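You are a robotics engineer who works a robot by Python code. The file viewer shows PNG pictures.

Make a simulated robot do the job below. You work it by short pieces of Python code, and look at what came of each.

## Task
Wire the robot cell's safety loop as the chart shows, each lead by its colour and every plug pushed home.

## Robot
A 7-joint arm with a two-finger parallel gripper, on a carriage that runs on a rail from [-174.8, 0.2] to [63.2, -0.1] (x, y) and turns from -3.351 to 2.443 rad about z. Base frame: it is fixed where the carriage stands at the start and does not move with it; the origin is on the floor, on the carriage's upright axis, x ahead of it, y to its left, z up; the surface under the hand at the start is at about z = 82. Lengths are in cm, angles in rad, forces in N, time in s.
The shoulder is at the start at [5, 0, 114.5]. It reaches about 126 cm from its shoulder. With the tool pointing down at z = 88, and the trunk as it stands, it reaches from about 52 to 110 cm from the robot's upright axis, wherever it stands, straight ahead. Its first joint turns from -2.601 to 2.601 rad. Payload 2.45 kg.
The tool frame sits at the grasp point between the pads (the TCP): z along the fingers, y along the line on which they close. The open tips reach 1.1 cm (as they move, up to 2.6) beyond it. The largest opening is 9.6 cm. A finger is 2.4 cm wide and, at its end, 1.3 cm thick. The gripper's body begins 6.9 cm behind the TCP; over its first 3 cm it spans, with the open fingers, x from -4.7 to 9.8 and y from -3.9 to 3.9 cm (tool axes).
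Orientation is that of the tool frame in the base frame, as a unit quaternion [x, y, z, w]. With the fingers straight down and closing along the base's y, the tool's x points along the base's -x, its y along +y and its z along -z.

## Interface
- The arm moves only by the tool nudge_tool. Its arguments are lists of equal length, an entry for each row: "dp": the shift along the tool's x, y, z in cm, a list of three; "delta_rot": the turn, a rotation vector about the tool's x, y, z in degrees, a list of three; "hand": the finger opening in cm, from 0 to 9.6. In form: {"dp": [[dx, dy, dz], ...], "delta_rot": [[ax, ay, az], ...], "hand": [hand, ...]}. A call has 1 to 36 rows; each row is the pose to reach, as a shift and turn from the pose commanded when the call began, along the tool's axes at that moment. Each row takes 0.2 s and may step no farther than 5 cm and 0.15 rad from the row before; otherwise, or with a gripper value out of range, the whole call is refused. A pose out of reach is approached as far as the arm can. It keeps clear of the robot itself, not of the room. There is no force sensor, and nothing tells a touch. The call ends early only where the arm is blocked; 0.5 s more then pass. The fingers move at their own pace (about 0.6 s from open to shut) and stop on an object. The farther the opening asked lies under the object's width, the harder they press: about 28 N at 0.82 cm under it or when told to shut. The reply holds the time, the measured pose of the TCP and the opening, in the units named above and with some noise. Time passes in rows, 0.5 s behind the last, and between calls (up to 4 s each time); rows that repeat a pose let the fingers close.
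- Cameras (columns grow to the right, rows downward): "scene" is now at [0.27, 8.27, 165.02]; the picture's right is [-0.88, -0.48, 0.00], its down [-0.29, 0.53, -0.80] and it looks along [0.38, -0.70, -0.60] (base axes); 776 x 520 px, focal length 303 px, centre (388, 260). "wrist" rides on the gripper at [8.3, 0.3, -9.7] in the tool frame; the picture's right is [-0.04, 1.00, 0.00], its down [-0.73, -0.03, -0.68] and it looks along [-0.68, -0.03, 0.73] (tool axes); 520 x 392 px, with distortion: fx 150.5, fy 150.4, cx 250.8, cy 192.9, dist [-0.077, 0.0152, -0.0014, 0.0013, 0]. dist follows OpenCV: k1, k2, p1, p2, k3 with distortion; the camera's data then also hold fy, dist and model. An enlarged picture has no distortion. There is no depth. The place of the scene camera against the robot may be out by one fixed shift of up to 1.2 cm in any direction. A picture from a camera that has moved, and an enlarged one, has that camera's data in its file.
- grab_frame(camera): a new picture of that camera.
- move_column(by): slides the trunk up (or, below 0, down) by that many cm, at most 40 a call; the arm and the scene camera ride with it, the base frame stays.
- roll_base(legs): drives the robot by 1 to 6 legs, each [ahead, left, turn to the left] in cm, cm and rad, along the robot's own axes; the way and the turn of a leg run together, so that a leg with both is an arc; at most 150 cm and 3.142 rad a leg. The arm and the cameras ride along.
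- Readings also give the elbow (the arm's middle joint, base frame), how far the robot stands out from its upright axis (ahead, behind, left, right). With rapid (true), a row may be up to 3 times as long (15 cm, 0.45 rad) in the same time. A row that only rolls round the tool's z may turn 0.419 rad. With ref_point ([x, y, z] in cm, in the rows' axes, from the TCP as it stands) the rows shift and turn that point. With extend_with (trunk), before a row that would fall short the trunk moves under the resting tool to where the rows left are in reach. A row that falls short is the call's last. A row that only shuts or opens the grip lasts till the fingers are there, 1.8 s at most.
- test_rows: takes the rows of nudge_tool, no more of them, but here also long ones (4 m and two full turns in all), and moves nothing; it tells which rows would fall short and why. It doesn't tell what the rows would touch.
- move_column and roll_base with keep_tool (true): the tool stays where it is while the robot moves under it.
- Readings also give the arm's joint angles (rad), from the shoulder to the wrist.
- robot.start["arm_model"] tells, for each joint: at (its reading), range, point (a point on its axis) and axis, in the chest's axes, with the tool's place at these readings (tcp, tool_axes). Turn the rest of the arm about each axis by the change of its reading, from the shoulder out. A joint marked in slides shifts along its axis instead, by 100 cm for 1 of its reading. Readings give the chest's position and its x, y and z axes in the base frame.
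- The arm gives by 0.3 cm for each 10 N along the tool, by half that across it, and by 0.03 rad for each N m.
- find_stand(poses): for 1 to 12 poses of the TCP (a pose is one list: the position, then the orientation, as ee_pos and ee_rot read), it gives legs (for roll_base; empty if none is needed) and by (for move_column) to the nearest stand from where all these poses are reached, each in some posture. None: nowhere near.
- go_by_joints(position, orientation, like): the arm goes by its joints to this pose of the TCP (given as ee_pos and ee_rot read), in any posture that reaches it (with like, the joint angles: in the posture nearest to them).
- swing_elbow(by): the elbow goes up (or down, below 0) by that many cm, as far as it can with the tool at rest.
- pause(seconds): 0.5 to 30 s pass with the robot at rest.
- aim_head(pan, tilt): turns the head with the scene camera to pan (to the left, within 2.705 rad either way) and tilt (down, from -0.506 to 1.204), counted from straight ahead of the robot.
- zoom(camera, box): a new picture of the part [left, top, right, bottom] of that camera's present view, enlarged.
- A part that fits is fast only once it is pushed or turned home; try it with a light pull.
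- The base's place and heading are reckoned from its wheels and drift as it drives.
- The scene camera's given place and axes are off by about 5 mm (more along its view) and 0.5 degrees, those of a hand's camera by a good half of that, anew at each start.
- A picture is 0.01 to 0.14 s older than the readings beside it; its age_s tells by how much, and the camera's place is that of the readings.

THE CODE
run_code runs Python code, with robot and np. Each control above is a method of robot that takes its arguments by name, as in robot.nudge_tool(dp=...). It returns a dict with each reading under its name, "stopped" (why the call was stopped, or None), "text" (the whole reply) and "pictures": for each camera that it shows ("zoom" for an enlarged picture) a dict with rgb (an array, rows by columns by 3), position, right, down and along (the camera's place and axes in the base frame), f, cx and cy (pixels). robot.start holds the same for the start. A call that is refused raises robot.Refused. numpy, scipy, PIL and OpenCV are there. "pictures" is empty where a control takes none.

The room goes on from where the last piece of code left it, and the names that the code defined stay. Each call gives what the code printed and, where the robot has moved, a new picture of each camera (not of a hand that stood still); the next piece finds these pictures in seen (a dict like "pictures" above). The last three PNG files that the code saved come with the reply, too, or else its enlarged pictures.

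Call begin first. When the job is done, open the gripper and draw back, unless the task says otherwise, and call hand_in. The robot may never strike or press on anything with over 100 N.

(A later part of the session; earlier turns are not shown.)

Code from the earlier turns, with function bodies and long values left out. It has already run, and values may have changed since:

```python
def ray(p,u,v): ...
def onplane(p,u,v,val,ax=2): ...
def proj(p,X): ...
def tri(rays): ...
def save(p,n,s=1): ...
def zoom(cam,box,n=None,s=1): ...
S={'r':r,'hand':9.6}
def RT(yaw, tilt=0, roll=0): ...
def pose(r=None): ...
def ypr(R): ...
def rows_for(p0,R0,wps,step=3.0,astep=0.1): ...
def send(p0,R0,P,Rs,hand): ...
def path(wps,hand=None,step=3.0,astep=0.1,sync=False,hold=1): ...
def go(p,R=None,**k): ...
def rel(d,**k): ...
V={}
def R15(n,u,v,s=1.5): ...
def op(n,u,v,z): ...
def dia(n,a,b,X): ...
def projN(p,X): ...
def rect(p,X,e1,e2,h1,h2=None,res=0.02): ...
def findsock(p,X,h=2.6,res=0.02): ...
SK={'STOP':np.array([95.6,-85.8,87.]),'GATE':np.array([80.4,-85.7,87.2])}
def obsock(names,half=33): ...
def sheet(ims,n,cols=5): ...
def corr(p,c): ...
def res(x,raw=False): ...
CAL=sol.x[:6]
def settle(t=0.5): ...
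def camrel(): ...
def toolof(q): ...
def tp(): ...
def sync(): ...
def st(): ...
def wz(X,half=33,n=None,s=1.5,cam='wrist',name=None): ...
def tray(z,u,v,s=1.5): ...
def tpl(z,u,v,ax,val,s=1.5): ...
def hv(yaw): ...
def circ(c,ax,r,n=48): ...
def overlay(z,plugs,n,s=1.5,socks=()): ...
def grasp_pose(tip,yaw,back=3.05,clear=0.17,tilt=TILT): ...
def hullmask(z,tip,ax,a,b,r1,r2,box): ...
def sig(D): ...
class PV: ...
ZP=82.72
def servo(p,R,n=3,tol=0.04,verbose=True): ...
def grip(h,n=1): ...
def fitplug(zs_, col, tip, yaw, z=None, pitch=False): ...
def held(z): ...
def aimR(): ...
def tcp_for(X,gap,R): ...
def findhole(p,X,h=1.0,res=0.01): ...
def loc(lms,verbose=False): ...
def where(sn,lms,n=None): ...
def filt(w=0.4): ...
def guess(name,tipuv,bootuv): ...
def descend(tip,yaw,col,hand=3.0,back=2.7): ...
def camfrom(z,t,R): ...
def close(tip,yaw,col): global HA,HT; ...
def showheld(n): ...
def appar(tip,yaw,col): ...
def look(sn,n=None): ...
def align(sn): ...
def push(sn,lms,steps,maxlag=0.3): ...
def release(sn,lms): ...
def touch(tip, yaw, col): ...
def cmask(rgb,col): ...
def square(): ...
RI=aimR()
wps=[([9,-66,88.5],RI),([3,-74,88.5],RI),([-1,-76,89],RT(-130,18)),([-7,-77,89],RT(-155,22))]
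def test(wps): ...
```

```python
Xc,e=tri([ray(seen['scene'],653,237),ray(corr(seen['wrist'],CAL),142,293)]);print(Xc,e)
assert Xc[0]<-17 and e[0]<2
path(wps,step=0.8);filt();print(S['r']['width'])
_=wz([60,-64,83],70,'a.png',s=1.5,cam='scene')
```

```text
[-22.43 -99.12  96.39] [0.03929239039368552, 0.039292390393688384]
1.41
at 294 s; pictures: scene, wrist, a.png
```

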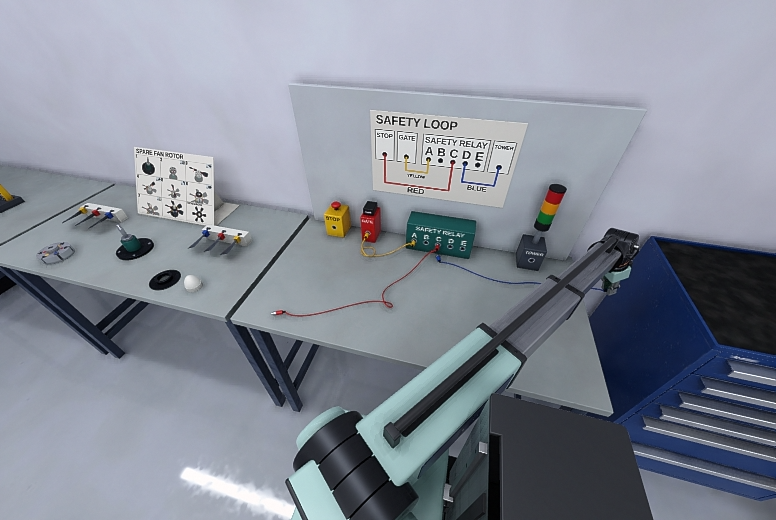

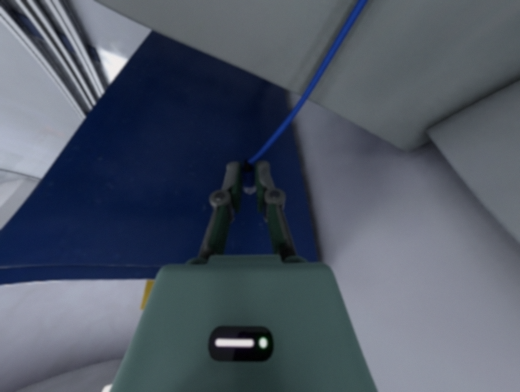

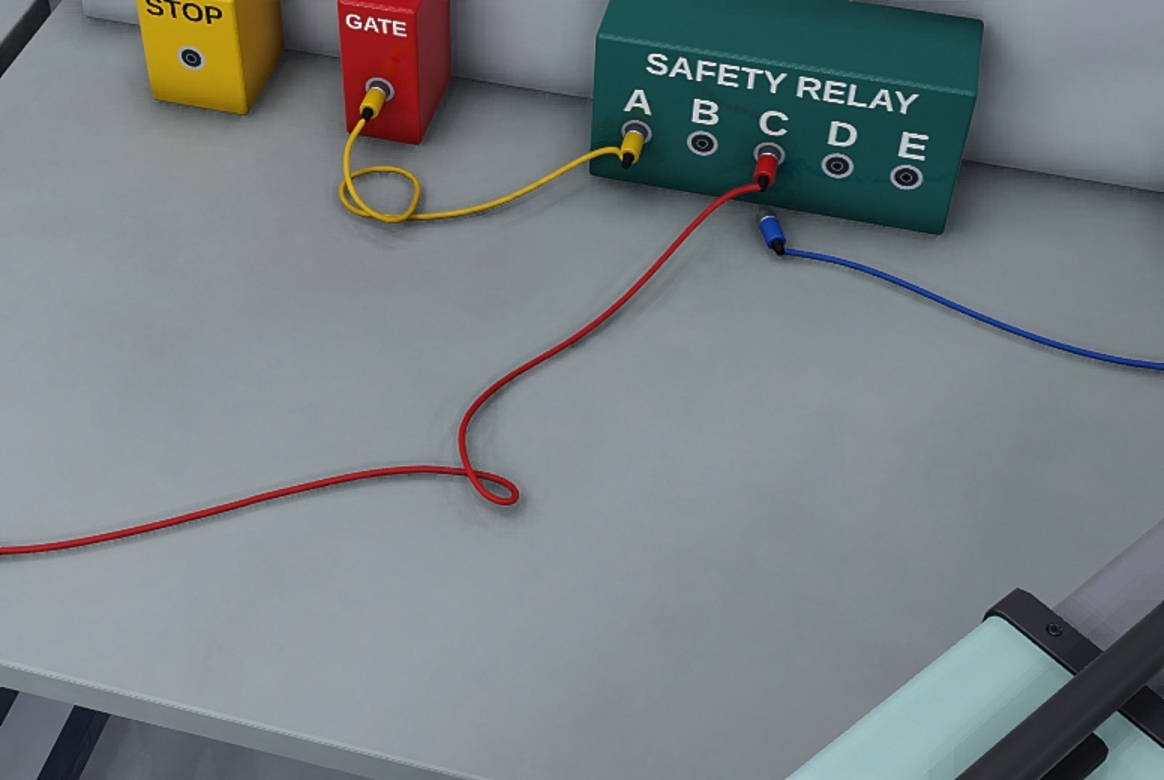

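```python
print(onplane(seen['scene'],440,263,ZP))
Rq=RT(-130,10)
wps=[([5,-74,92],Rq),([22,-60,102],Rq),([32,-46,112],Rq),([35,-40,119],Rq)]
r=test(wps+[([35,-38,125],Rq)])
if 'every row' in r['text']:
    path(wps[:3],step=2.0);path(wps[3:],step=0.8);print(S['r']['width'])
    _=wz([50,-72,83],60,'a.png',s=1.5,cam='scene')
```

```text
[ 49.48 -80.19  82.72]
would fall short: row 5 (row 5: joint 6 at its end (1 is at the shoulder); short by 4.2 cm and 0.0 rad; the last pose is in reach with the trunk moved by 5.0 cm; with extend_with the robot looks for a place from which the rows are in reach)
at 294 s; pictures: scene, wrist
```

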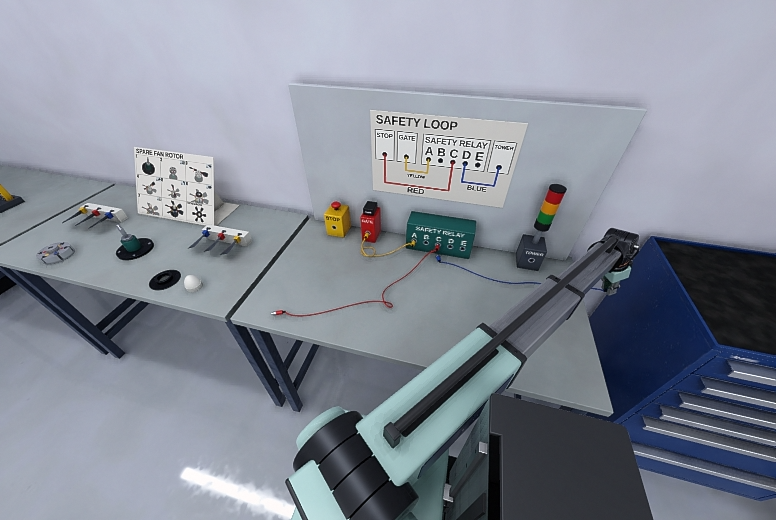

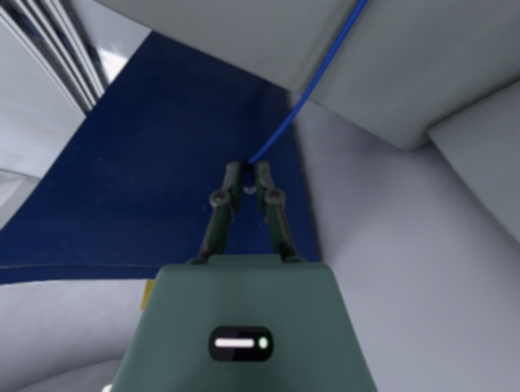

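```python
Rq2=RT(-125,26)
wps=[([5,-74,92],Rq),([22,-60,102],Rq),([30,-47,112],RT(-125,18)),([31,-43,120],Rq2)]
r=test(wps+[([31,-42,128],Rq2),([31,-42,133],RT(-125,34))])
r=test(wps)
if 'every row' in r['text']:
    path(wps[:3],step=2.0);path(wps[3:],step=0.8);print(S['r']['width'])
    _=wz([50,-72,83],60,'a.png',s=1.5,cam='scene')
```

```text
would fall short: row 4 (row 4: joint 3, 4 at its end (1 is at the shoulder); short by 1.1 cm and 0.017 rad; another posture of the arm reaches the last pose; with extend_with the robot looks for a place from which the rows are in reach)
would fall short: row 4 (row 4: joint 3, 4 at its end (1 is at the shoulder); short by 1.1 cm and 0.017 rad; the last pose is in reach with the trunk moved by -5.0 cm; with extend_with the robot looks for a place from which the rows are in reach)
at 294 s; pictures: scene, wrist
```

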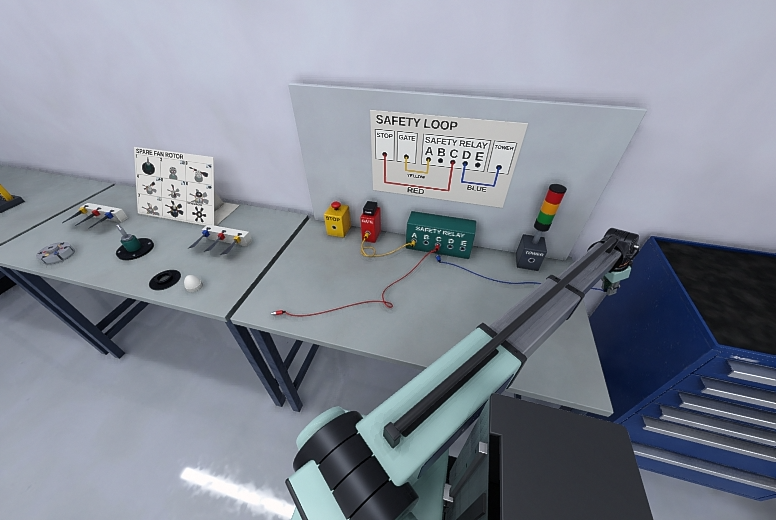

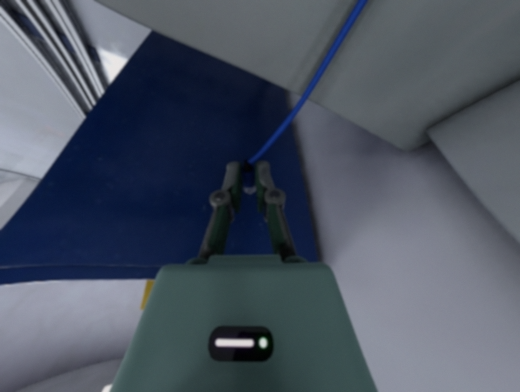

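```python
wps=[([5,-74,92],Rq),([22,-60,102],Rq),([30,-47,112],RT(-125,16)),([31,-43,120],RT(-125,19)),([31,-42,126],RT(-125,25))]
r=test(wps)
if 'every row' in r['text']:
    path(wps[:3],step=2.0);path(wps[3:],step=0.8);print(S['r']['width'])
    _=wz([50,-72,83],60,'a.png',s=1.5,cam='scene')
```

```text
every row is in reach
1.41
at 306 s; pictures: scene, wrist, a.png
```

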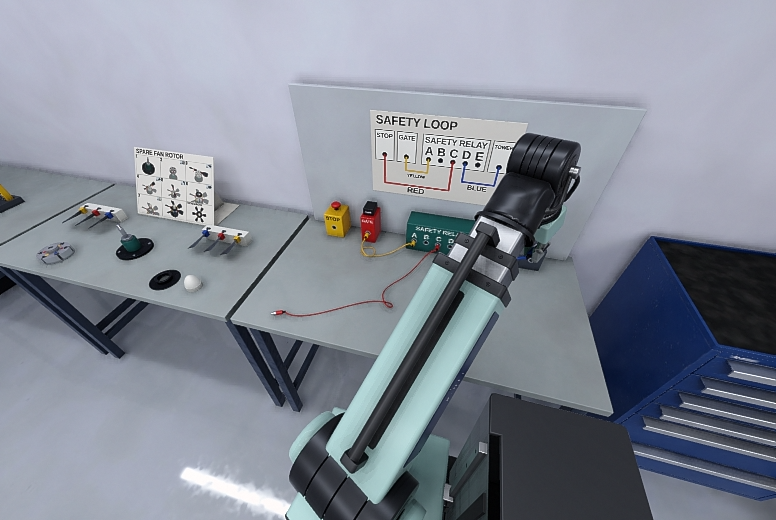

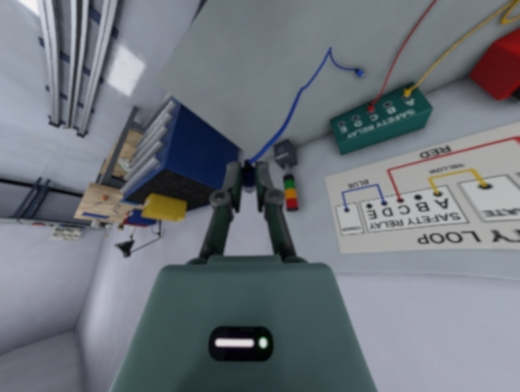

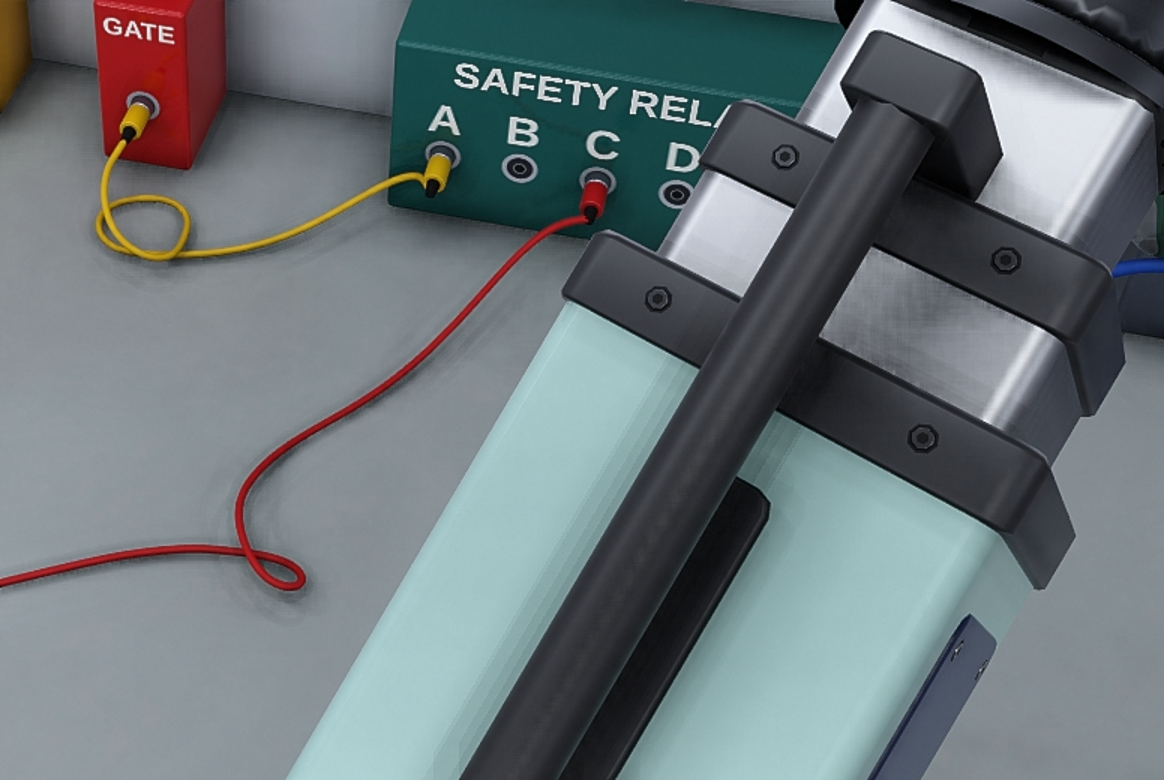

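```python
pw=corr(seen['wrist'],CAL);X=onplane(pw,360,73,ZP);print(X)
_=wz(X,40,'b.png')
path([([26,-52,112],RT(-115,15)),([19,-63,98],RI),([16,-70,92],RI)],step=2);filt(0.7);print(S['r']['width'])
_=wz([38,-70,83],70,'a.png',s=1.5,cam='scene')
showheld('c.png')
```

```text
[ 50.01 -72.38  82.72]
1.41
at 311 s; pictures: scene, wrist, b.png, a.png, c.png
```

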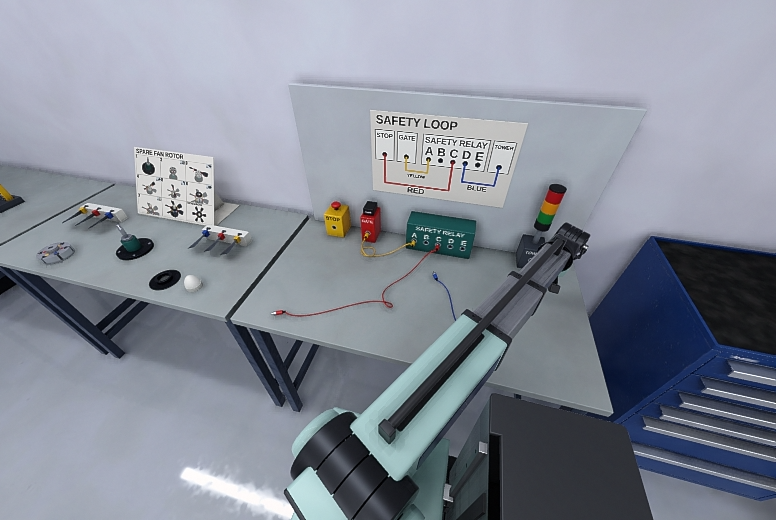

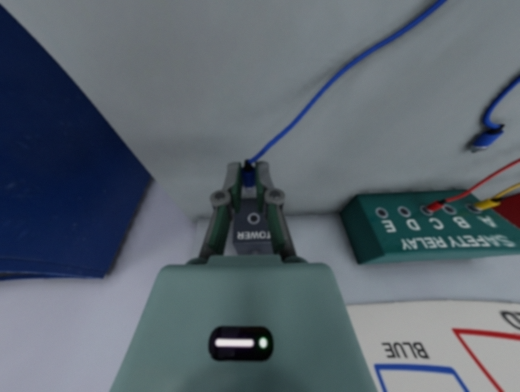

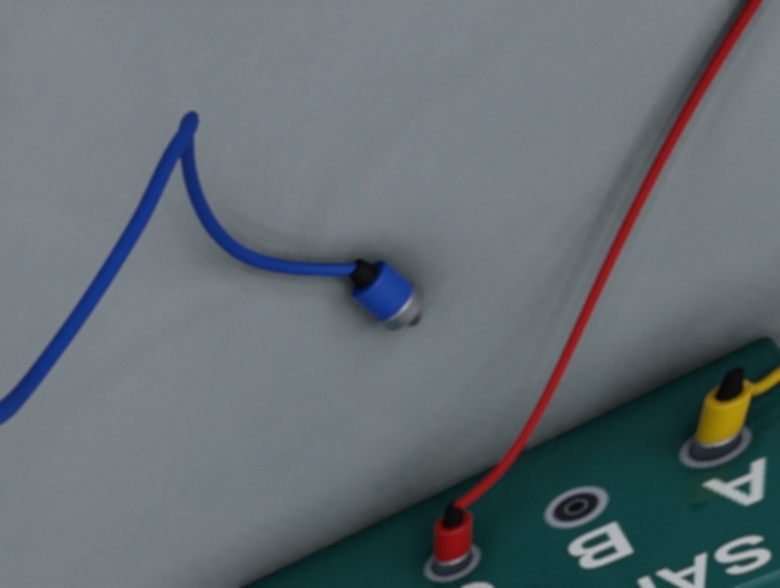

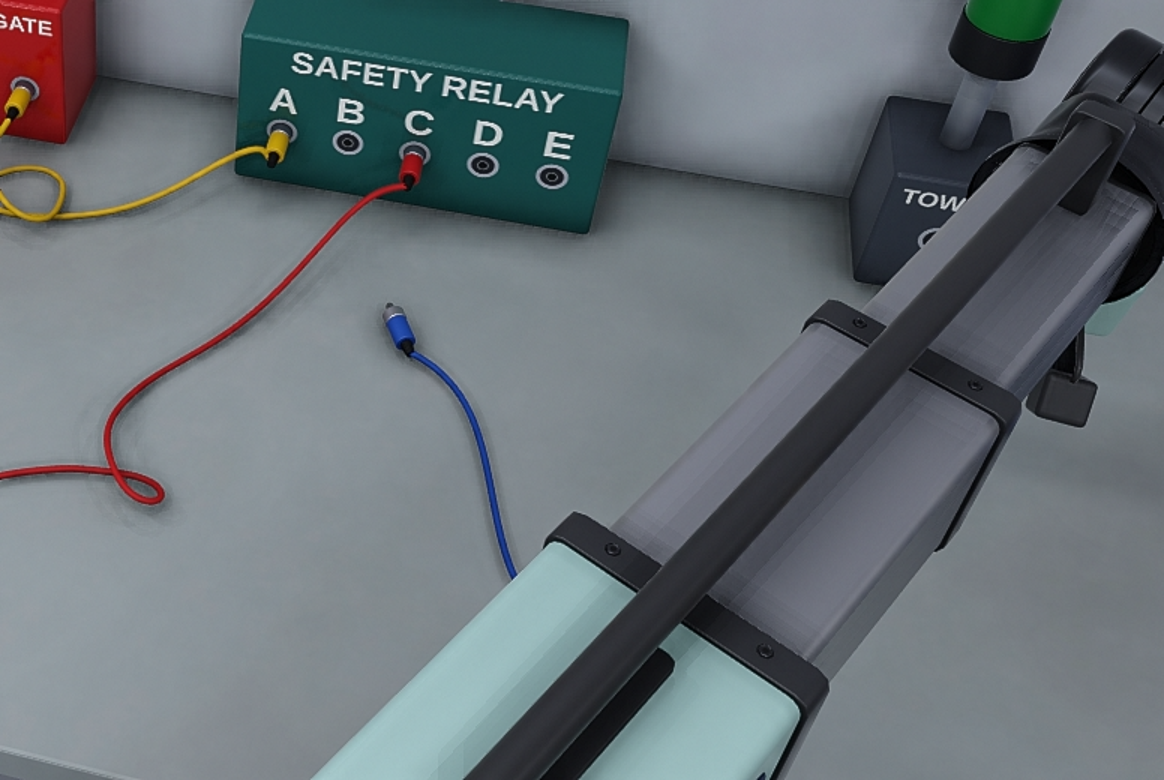

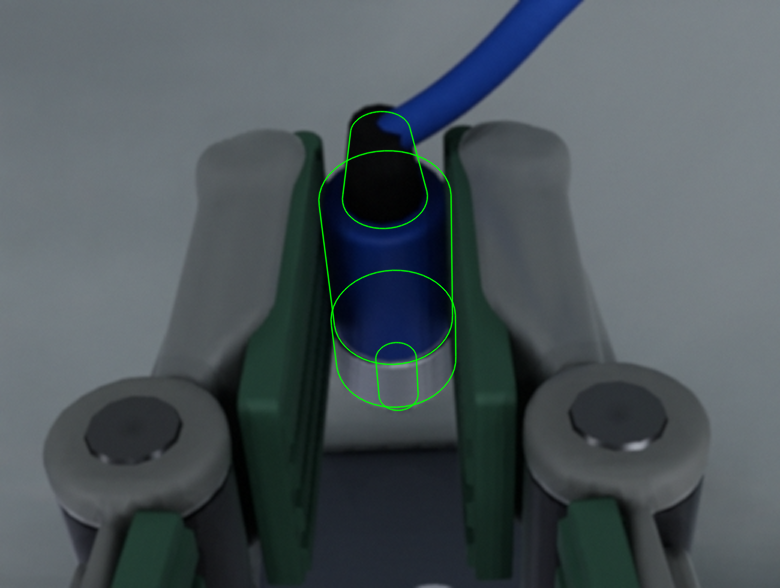

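```python
e=align('TOWER')
LM=['E','D'];loc(LM,True)
_=wz([16,-86,102],55,'b.png',s=1.5,cam='scene')
```

```text
[-0.05  0.    0.15]
[-0.01  0.06 -0.11]
[ 0.01 -0.07 -0.04]
[ 0.01 -0.01  0.03]
TOWER hole-nominal [-0.01  0.    0.1 ] q 0.95 | tip-hole [ 0.01  2.2  -0.09] w 1.41
[-0.01  0.07 -0.11]
TOWER hole-nominal [-0.02  0.    0.08] q 0.95 | tip-hole [ 0.01  1.72 -0.01] w 1.41
[-0.02 -0.02  0.  ]
TOWER hole-nominal [-0.03  0.    0.06] q 0.93 | tip-hole [0.01 1.2  0.02] w 1.41
E [-0.08  0.   -0.03] 0.97
D [-0.01  0.   -0.02] 0.96
at 316 s; pictures: scene, wrist, a.png, b.png
```

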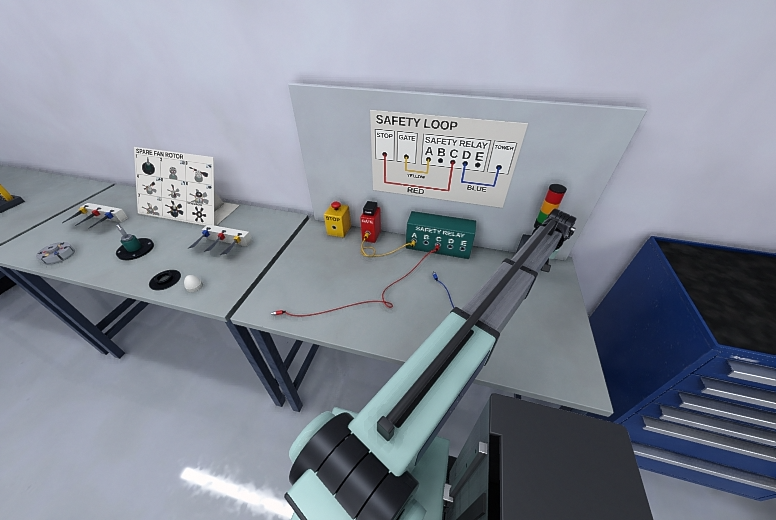

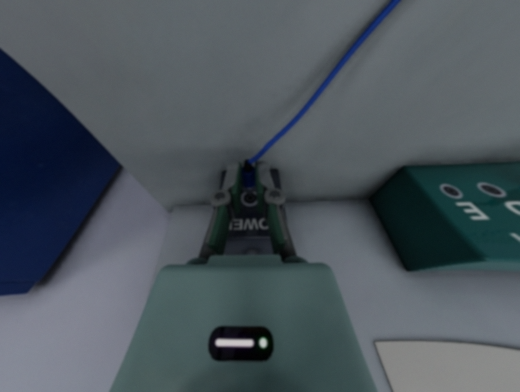

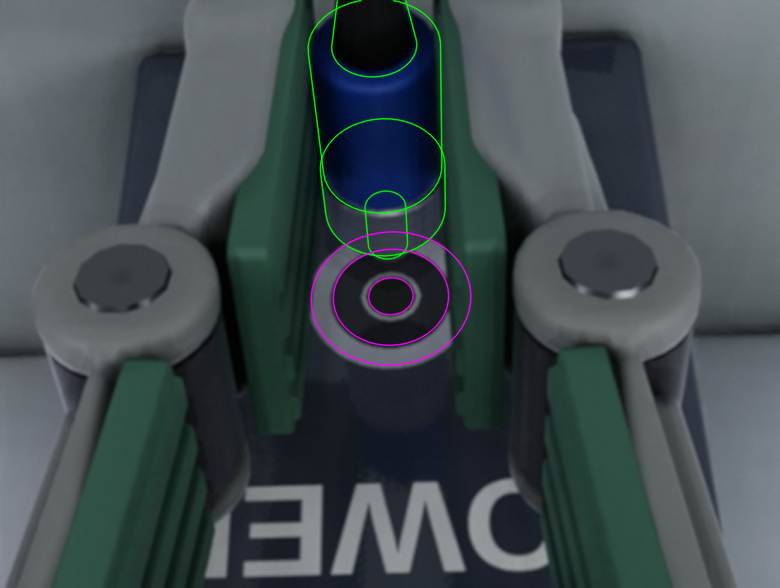

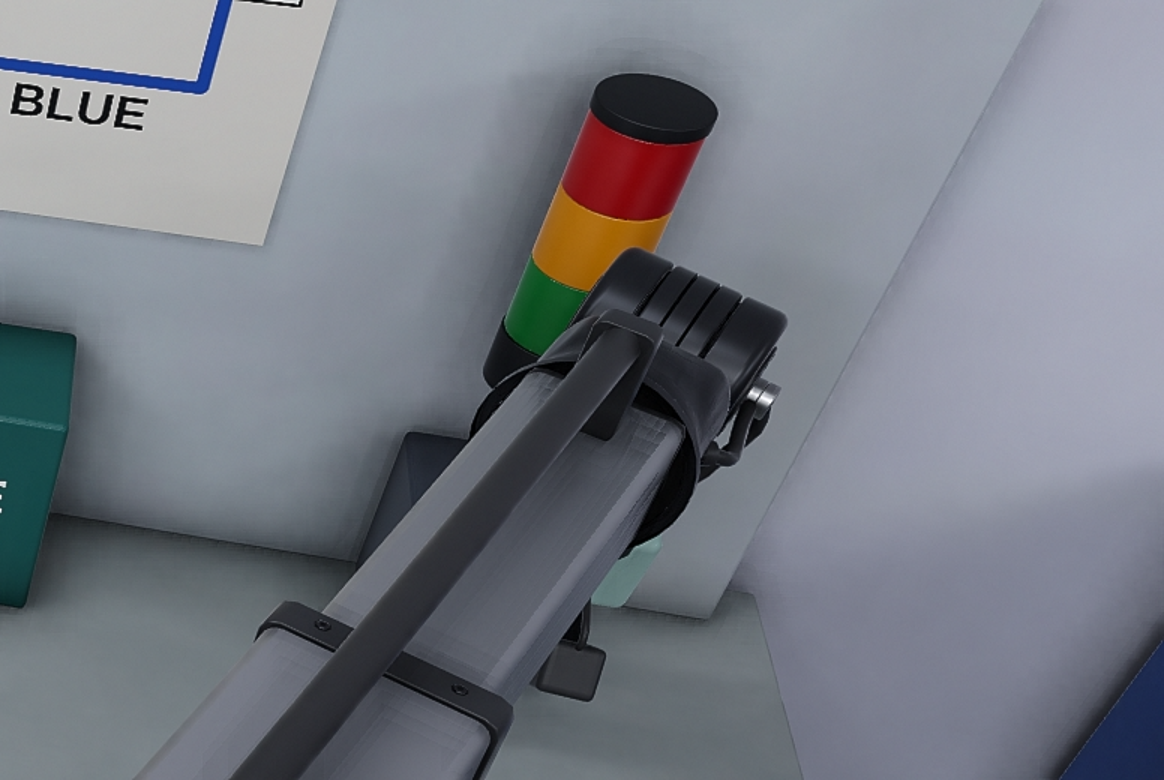

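```python
push('TOWER',LM,[0.9,0.3,0.3,0.3,0.2],0.5)
```

```text
start [0.05 1.21 0.1 ] 1.1960545947896435 [ 0. -1. -0.] 2
cmd gap 0.30 true [-0.01  0.33  0.04] lag 0.03 [ 0. -1. -0.] 2 raw [0.02 0.37 0.1 ] w 1.41
cmd gap -0.00 true [0.01 0.09 0.06] lag 0.09 [ 0. -1. -0.] 2 raw [-0.05  0.06  0.11] w 1.41
cmd gap -0.30 true [ 0.02 -0.06  0.06] lag 0.25 [ 0.   -1.   -0.01] 2 raw [-0.03 -0.11  0.14] w 1.41
cmd gap -0.60 true [ 0.02 -0.16  0.03] lag 0.44 [ 0.   -1.   -0.01] 1 raw [ 0.02 -0.17  0.09] w 1.41
cmd gap -0.80 true [ 0.01 -0.27  0.04] lag 0.53 [ 0.   -1.   -0.01] 1 raw [-0.   -0.26  0.07] w 1.41
at 321 s; pictures: scene, wrist, a.png, b.png
```

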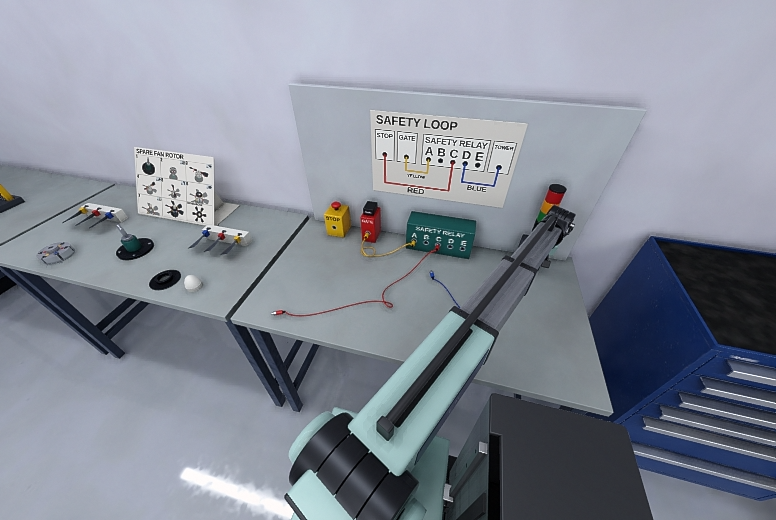

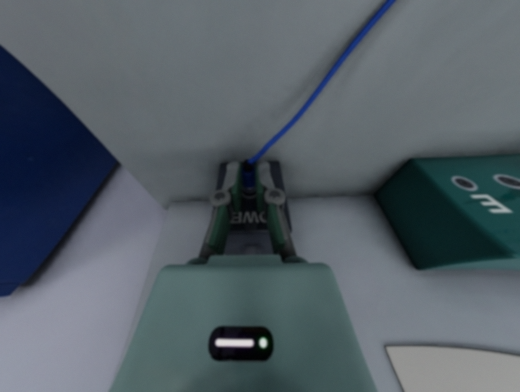

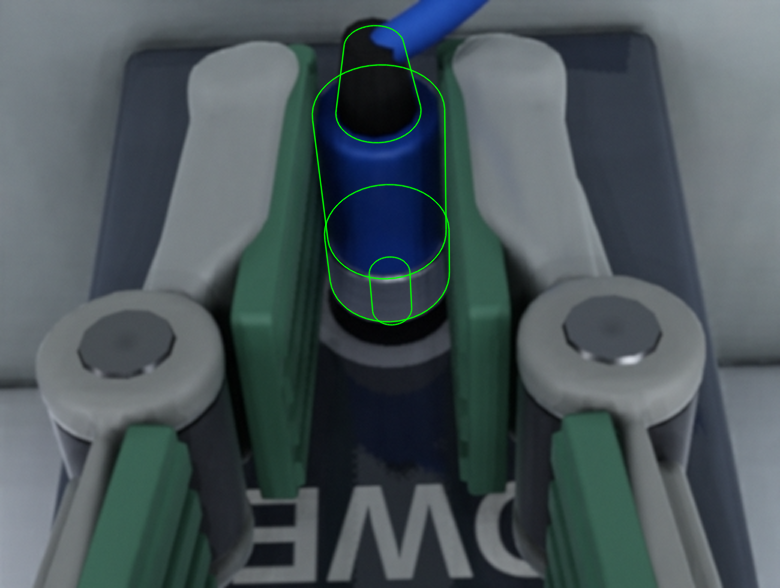

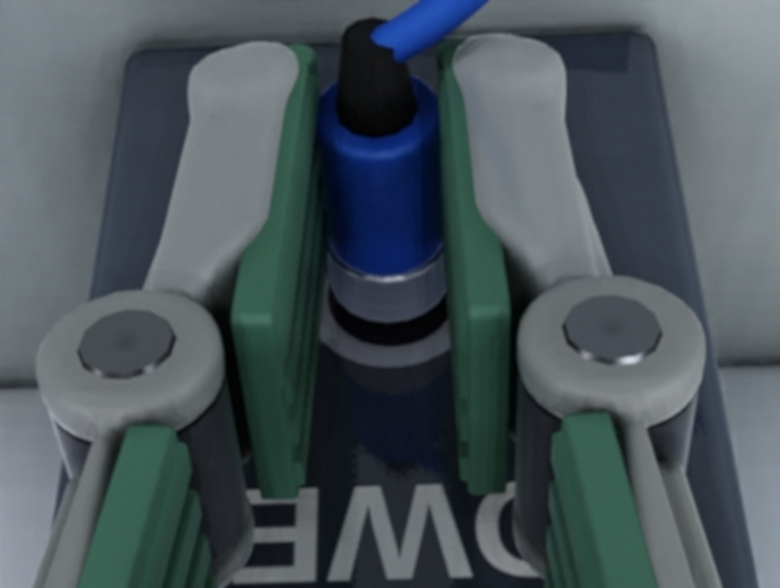

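```python
push('TOWER',LM,[0.2,0.2,0.15,0.1],0.75)
```

```text
cmd gap -1.00 true [ 0.02 -0.69  0.06] lag 0.32 [ 0.01 -1.   -0.01] 1 raw [-0.08 -0.77  0.1 ] w 1.41
cmd gap -1.20 true [-0.01 -0.73  0.07] lag 0.48 [ 0.01 -1.   -0.01] 1 raw [ 0.01 -0.71  0.12] w 1.41
cmd gap -1.35 true [ 0.05 -0.77  0.09] lag 0.59 [ 0.   -1.   -0.02] 1 raw [ 0.03 -0.85  0.22] w 1.41
cmd gap -1.45 true [-0.01 -0.76 -0.03] lag 0.70 [-0.   -1.   -0.02] 1 raw [-0.01 -0.78  0.05] w 1.41
at 325 s; pictures: scene, wrist, a.png, b.png
```

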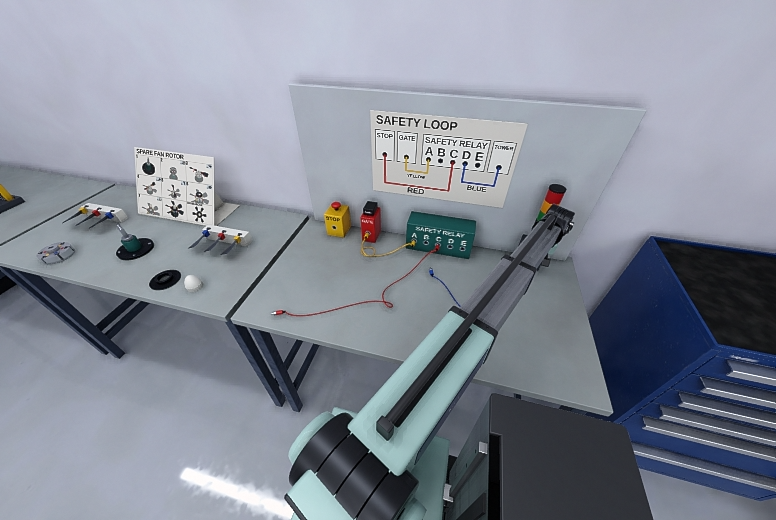

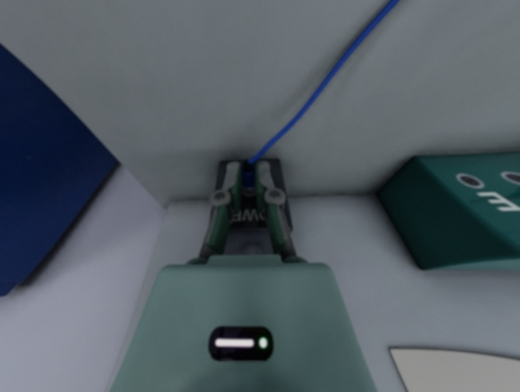

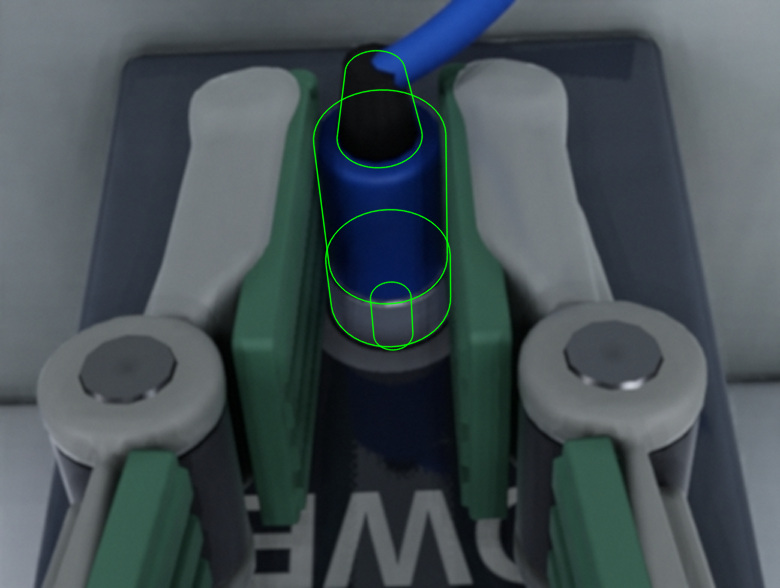

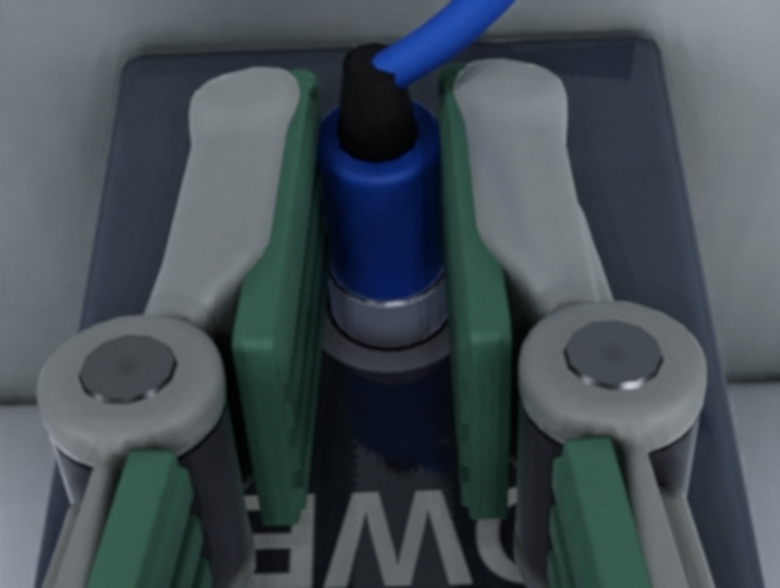

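```python
def release(sn,lms,back=1.0):
    cg=S['cmd'][0][1]+S['y0']
    push(sn,lms,[cg+0.82,-0.15,0.15],0.7)
    del S['y0']
    grip(2.6,3)
    rel([0,back,4],step=1.0)
    rel([0,4,3],step=2)
    wz(SK[sn]+[0,1.5,0],33,'c.png',s=1.5)
release('TOWER',LM)
ps=robot.grab_frame(camera='scene')['pictures']['scene']
X=onplane(ps,431,272,ZP);print(X)
path([([30,-70,97],RT(-80,5)),([X[0]-1,X[1]+1,94],RT(-70,0))]);filt(0.6)
z=wz(X,45,'b.png',name='p1')
```

```text
cmd gap -0.82 true [-0.08 -0.67  0.06] lag 0.15 [ 0.   -1.   -0.01] 1 raw [-0.12 -0.65  0.05] w 1.41
cmd gap -0.67 true [ 0.03 -0.72  0.04] lag -0.05 [ 0. -1. -0.] 1 raw [-0.02 -0.74  0.06] w 1.41
cmd gap -0.82 true [ 0.04 -0.72  0.04] lag 0.10 [ 0. -1. -0.] 1 raw [-0.01 -0.74  0.06] w 1.41
[ 52.05 -74.34  82.72]
at 334 s; pictures: scene, wrist, a.png, c.png, b.png
```

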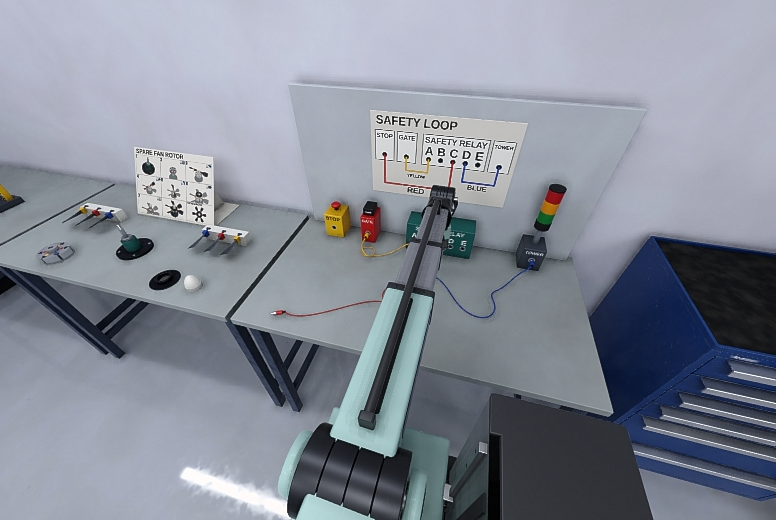

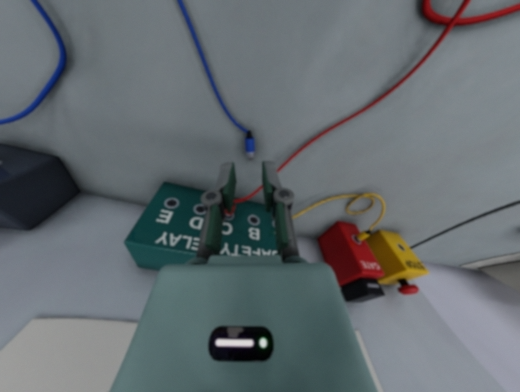

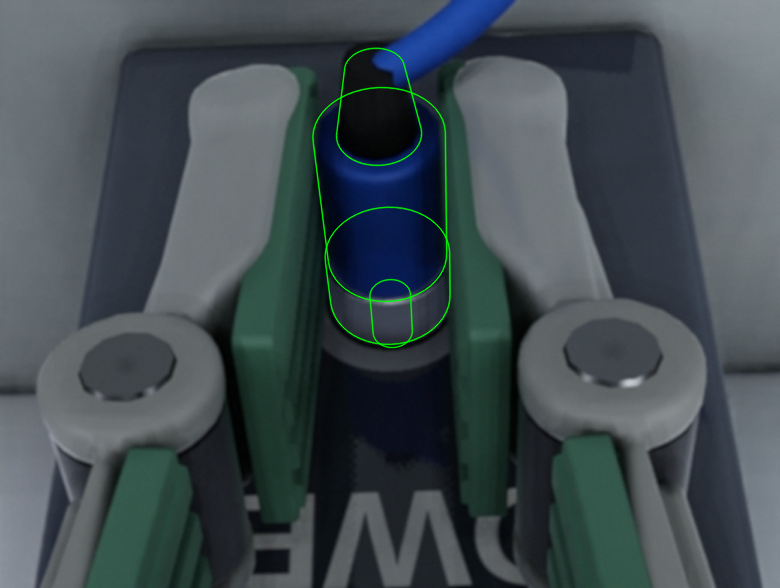

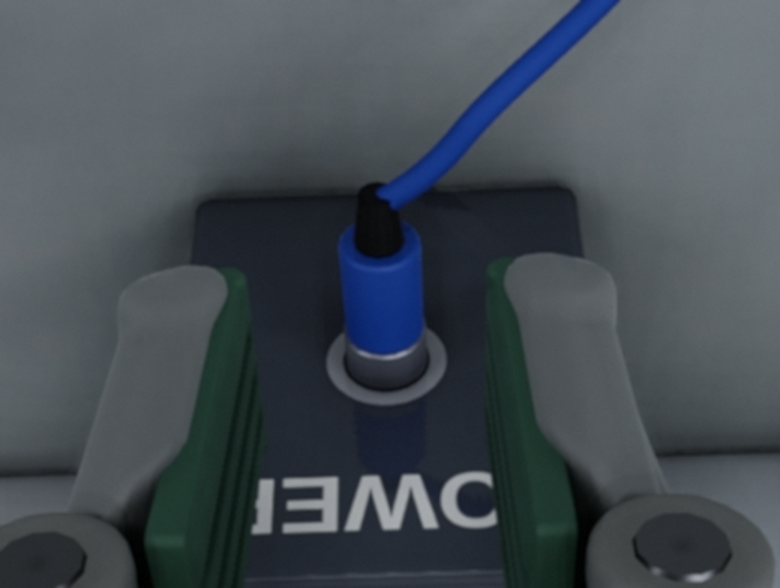

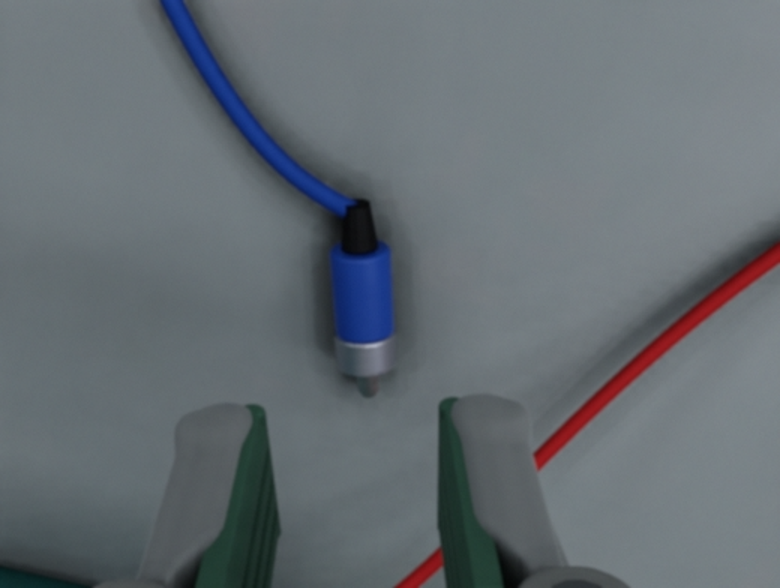

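```python
TILT=8
tip,yaw=guess('p1',(368,395),(358,205))
tip,yaw,e=fitplug([V['p1']],'b',tip,yaw,ZP);print(tip,yaw,e)
tip,yaw=descend(tip,yaw,'b',3.0,back=2.8)
a,t2,y2=appar(tip,yaw,'b');print(a,t2,y2)
if np.linalg.norm(t2-tip)<0.5 and S['cmd'][0][2]<85:
    rel([0,0,-0.09]);st()
    close(tip,yaw,'b');square()
    rel([0,0,2],step=0.5);print(S['r']['width'])
    showheld('c.png')
```

```text
len 4.694081307370685
[ 52.26 -76.68  82.72] -68.91282539306363 0.09872625038459162
[-0.11 -0.04  0.02]
[-0.09 -0.05 -0.01]
refit [ 52.19 -76.9   82.72] -69.07237371292118 0.12872319847135116
[0.09 0.04 0.02]
[ 0.19 -0.03 -0.06]
cam-pos [ 51.2  -73.9   84.77] [-69.3    8.02   0.08] | ee [ 51.11 -73.79  84.82] w 2.96 | cmd [ 51.17 -73.87  84.86] [-68.99   8.     0.  ] t 337.7
0.01900772117003624 [ 52.28 -76.79  82.72] -68.97983782250923
cam-pos [ 51.21 -73.89  84.72] [-69.3    8.04   0.07] | ee [ 51.12 -73.78  84.77] w 2.96 | cmd [ 51.17 -73.87  84.77] [-68.99   8.     0.  ] t 338.2
cam-pos [ 51.2  -73.88  84.73] [-69.3    8.01   0.06] | ee [ 51.12 -73.77  84.78] w 1.41 | cmd [ 51.17 -73.87  84.77] [-68.99   8.     0.  ] t 339.9
[ 52.2  -76.79  82.72] -68.94584382360509 0.34159222748471535
HT [-2.78 -0.09  2.47] [-0.99  0.    0.14]
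1.41
at 341 s; pictures: scene, wrist, b.png, a.png, c.png
```

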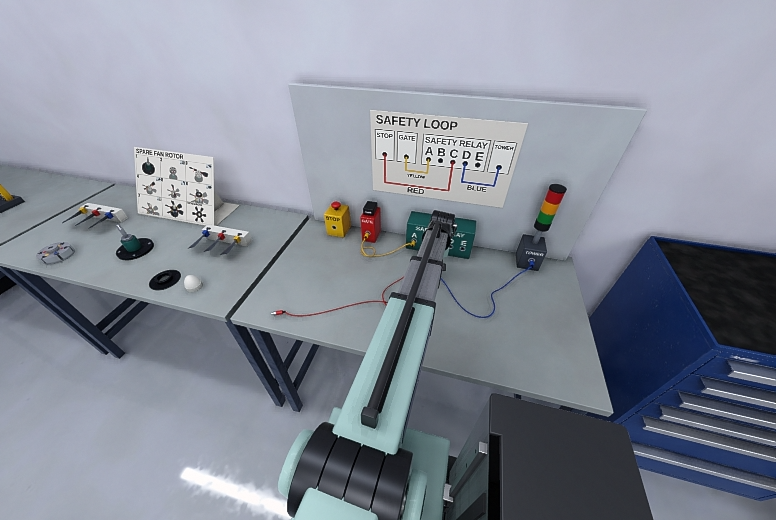

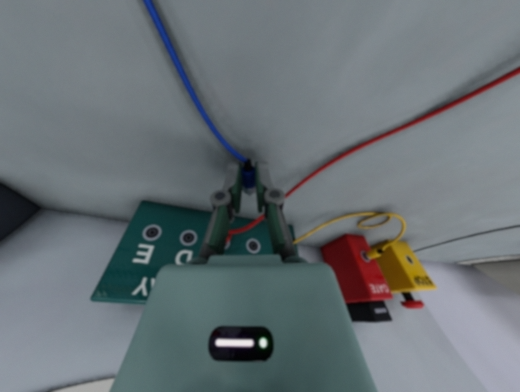

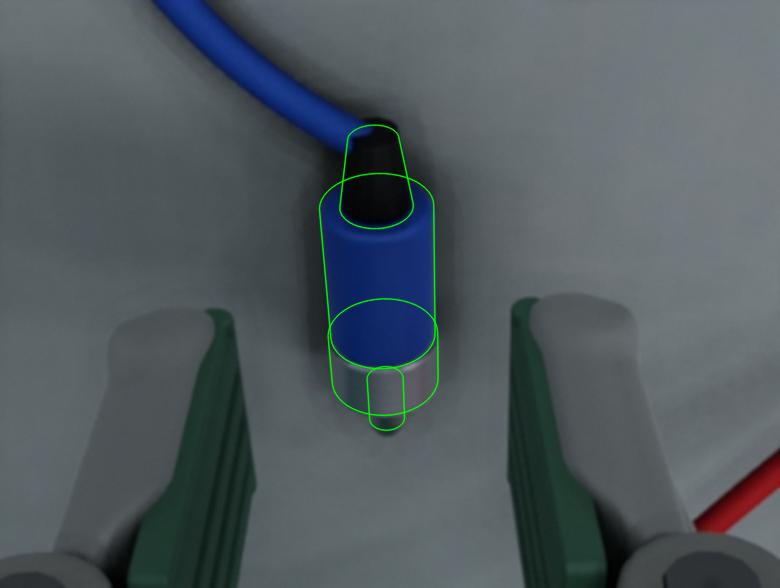

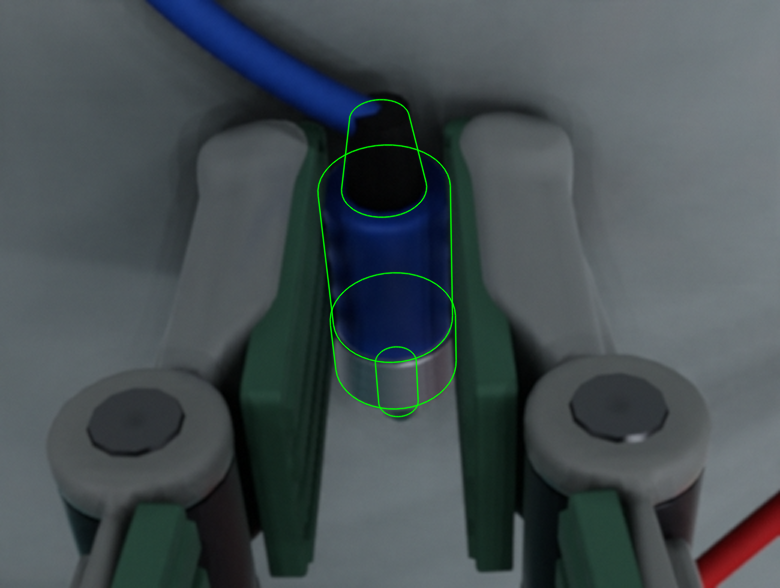

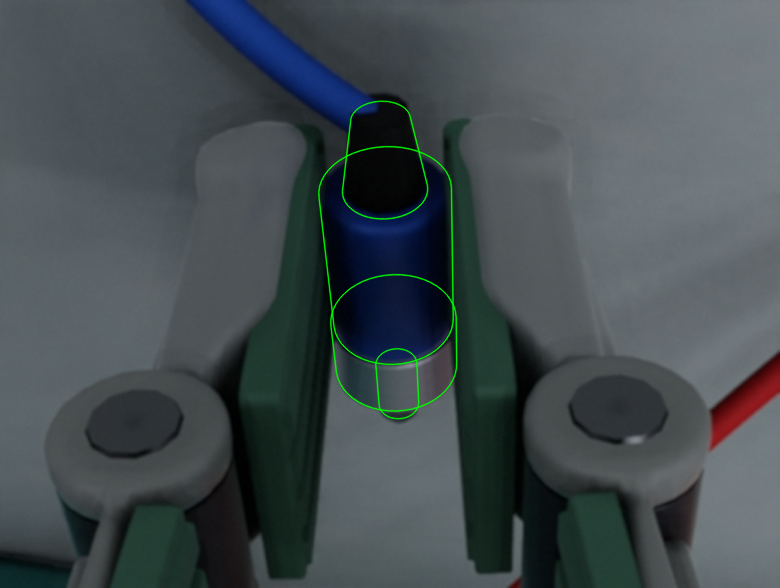

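```python
RI=aimR();go([46.3,-74,89.2],RI,step=1.5);filt()
e=align('D')
LM=['B','E','TOWER'];loc(LM,True)
```

```text
[-0.    0.04 -0.07]
[-0.06  0.01 -0.06]
[ 0.01 -0.04  0.09]
[-0.09  0.09  0.01]
D hole-nominal [-0.01  0.   -0.06] q 0.97 | tip-hole [-0.01  2.23  0.06] w 1.41
[ 0.02 -0.01 -0.05]
D hole-nominal [-0.01  0.   -0.02] q 0.97 | tip-hole [ 0.01  1.7  -0.05] w 1.41
[0.08 0.03 0.08]
D hole-nominal [-0.06  0.   -0.05] q 0.96 | tip-hole [0.07 1.21 0.05] w 1.41
B [ 0.08  0.   -0.04] 0.98
E [-0.03  0.   -0.04] 0.67
TOWER [0.1  0.   0.03] 0.6
at 347 s; pictures: scene, wrist, a.png
```

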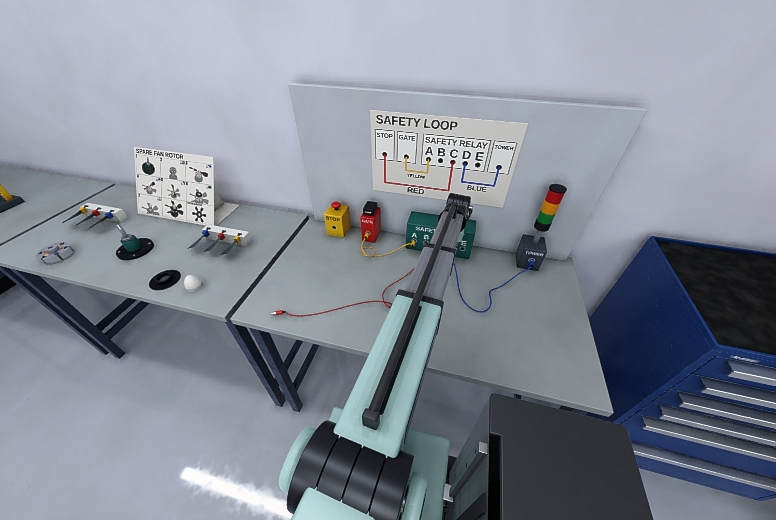

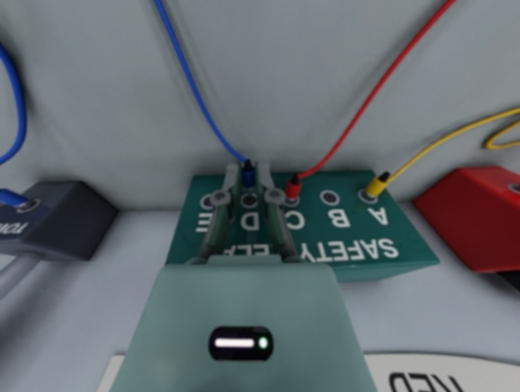

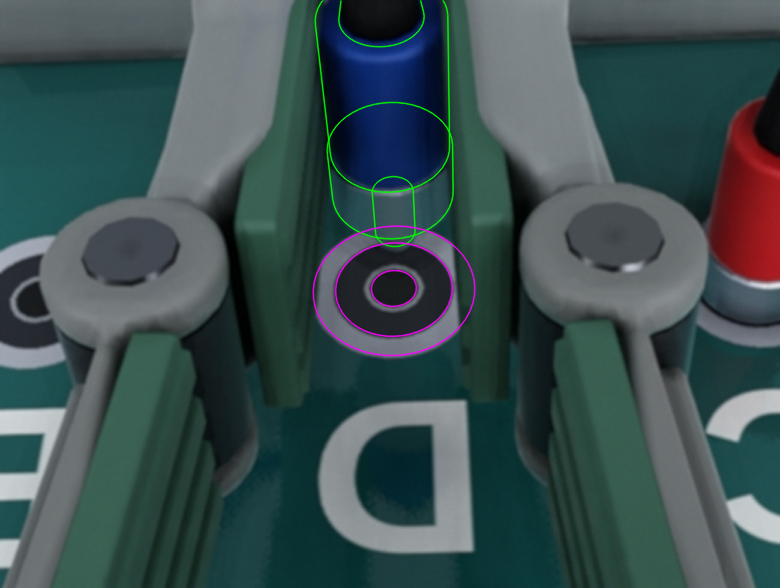

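```python
rel([-0.05,0,-0.02]);LM=['B','E']
push('D',LM,[0.9,0.3,0.3,0.3,0.2],0.5)
```

```text
start [-0.    1.15  0.03] 1.2069035101081198 [ 0. -1.  0.] 1
cmd gap 0.31 true [-0.07  0.34  0.02] lag 0.04 [ 0. -1. -0.] 1 raw [-0.16  0.24  0.06] w 1.41
cmd gap 0.01 true [-0.    0.1  -0.09] lag 0.09 [ 0.01 -1.   -0.  ] 2 raw [ 0.    0.03 -0.13] w 1.41
cmd gap -0.29 true [ 0.  -0.1 -0.1] lag 0.20 [ 0.   -1.   -0.01] 2 raw [ 0.03 -0.25 -0.12] w 1.41
cmd gap -0.59 true [ 0.   -0.26 -0.09] lag 0.33 [ 0.   -1.   -0.01] 2 raw [ 0.02 -0.35 -0.04] w 1.41
cmd gap -0.79 true [-0.01 -0.33 -0.09] lag 0.46 [ 0.   -1.   -0.01] 2 raw [-0.17 -0.49 -0.1 ] w 1.41
at 352 s; pictures: scene, wrist, a.png, b.png
```

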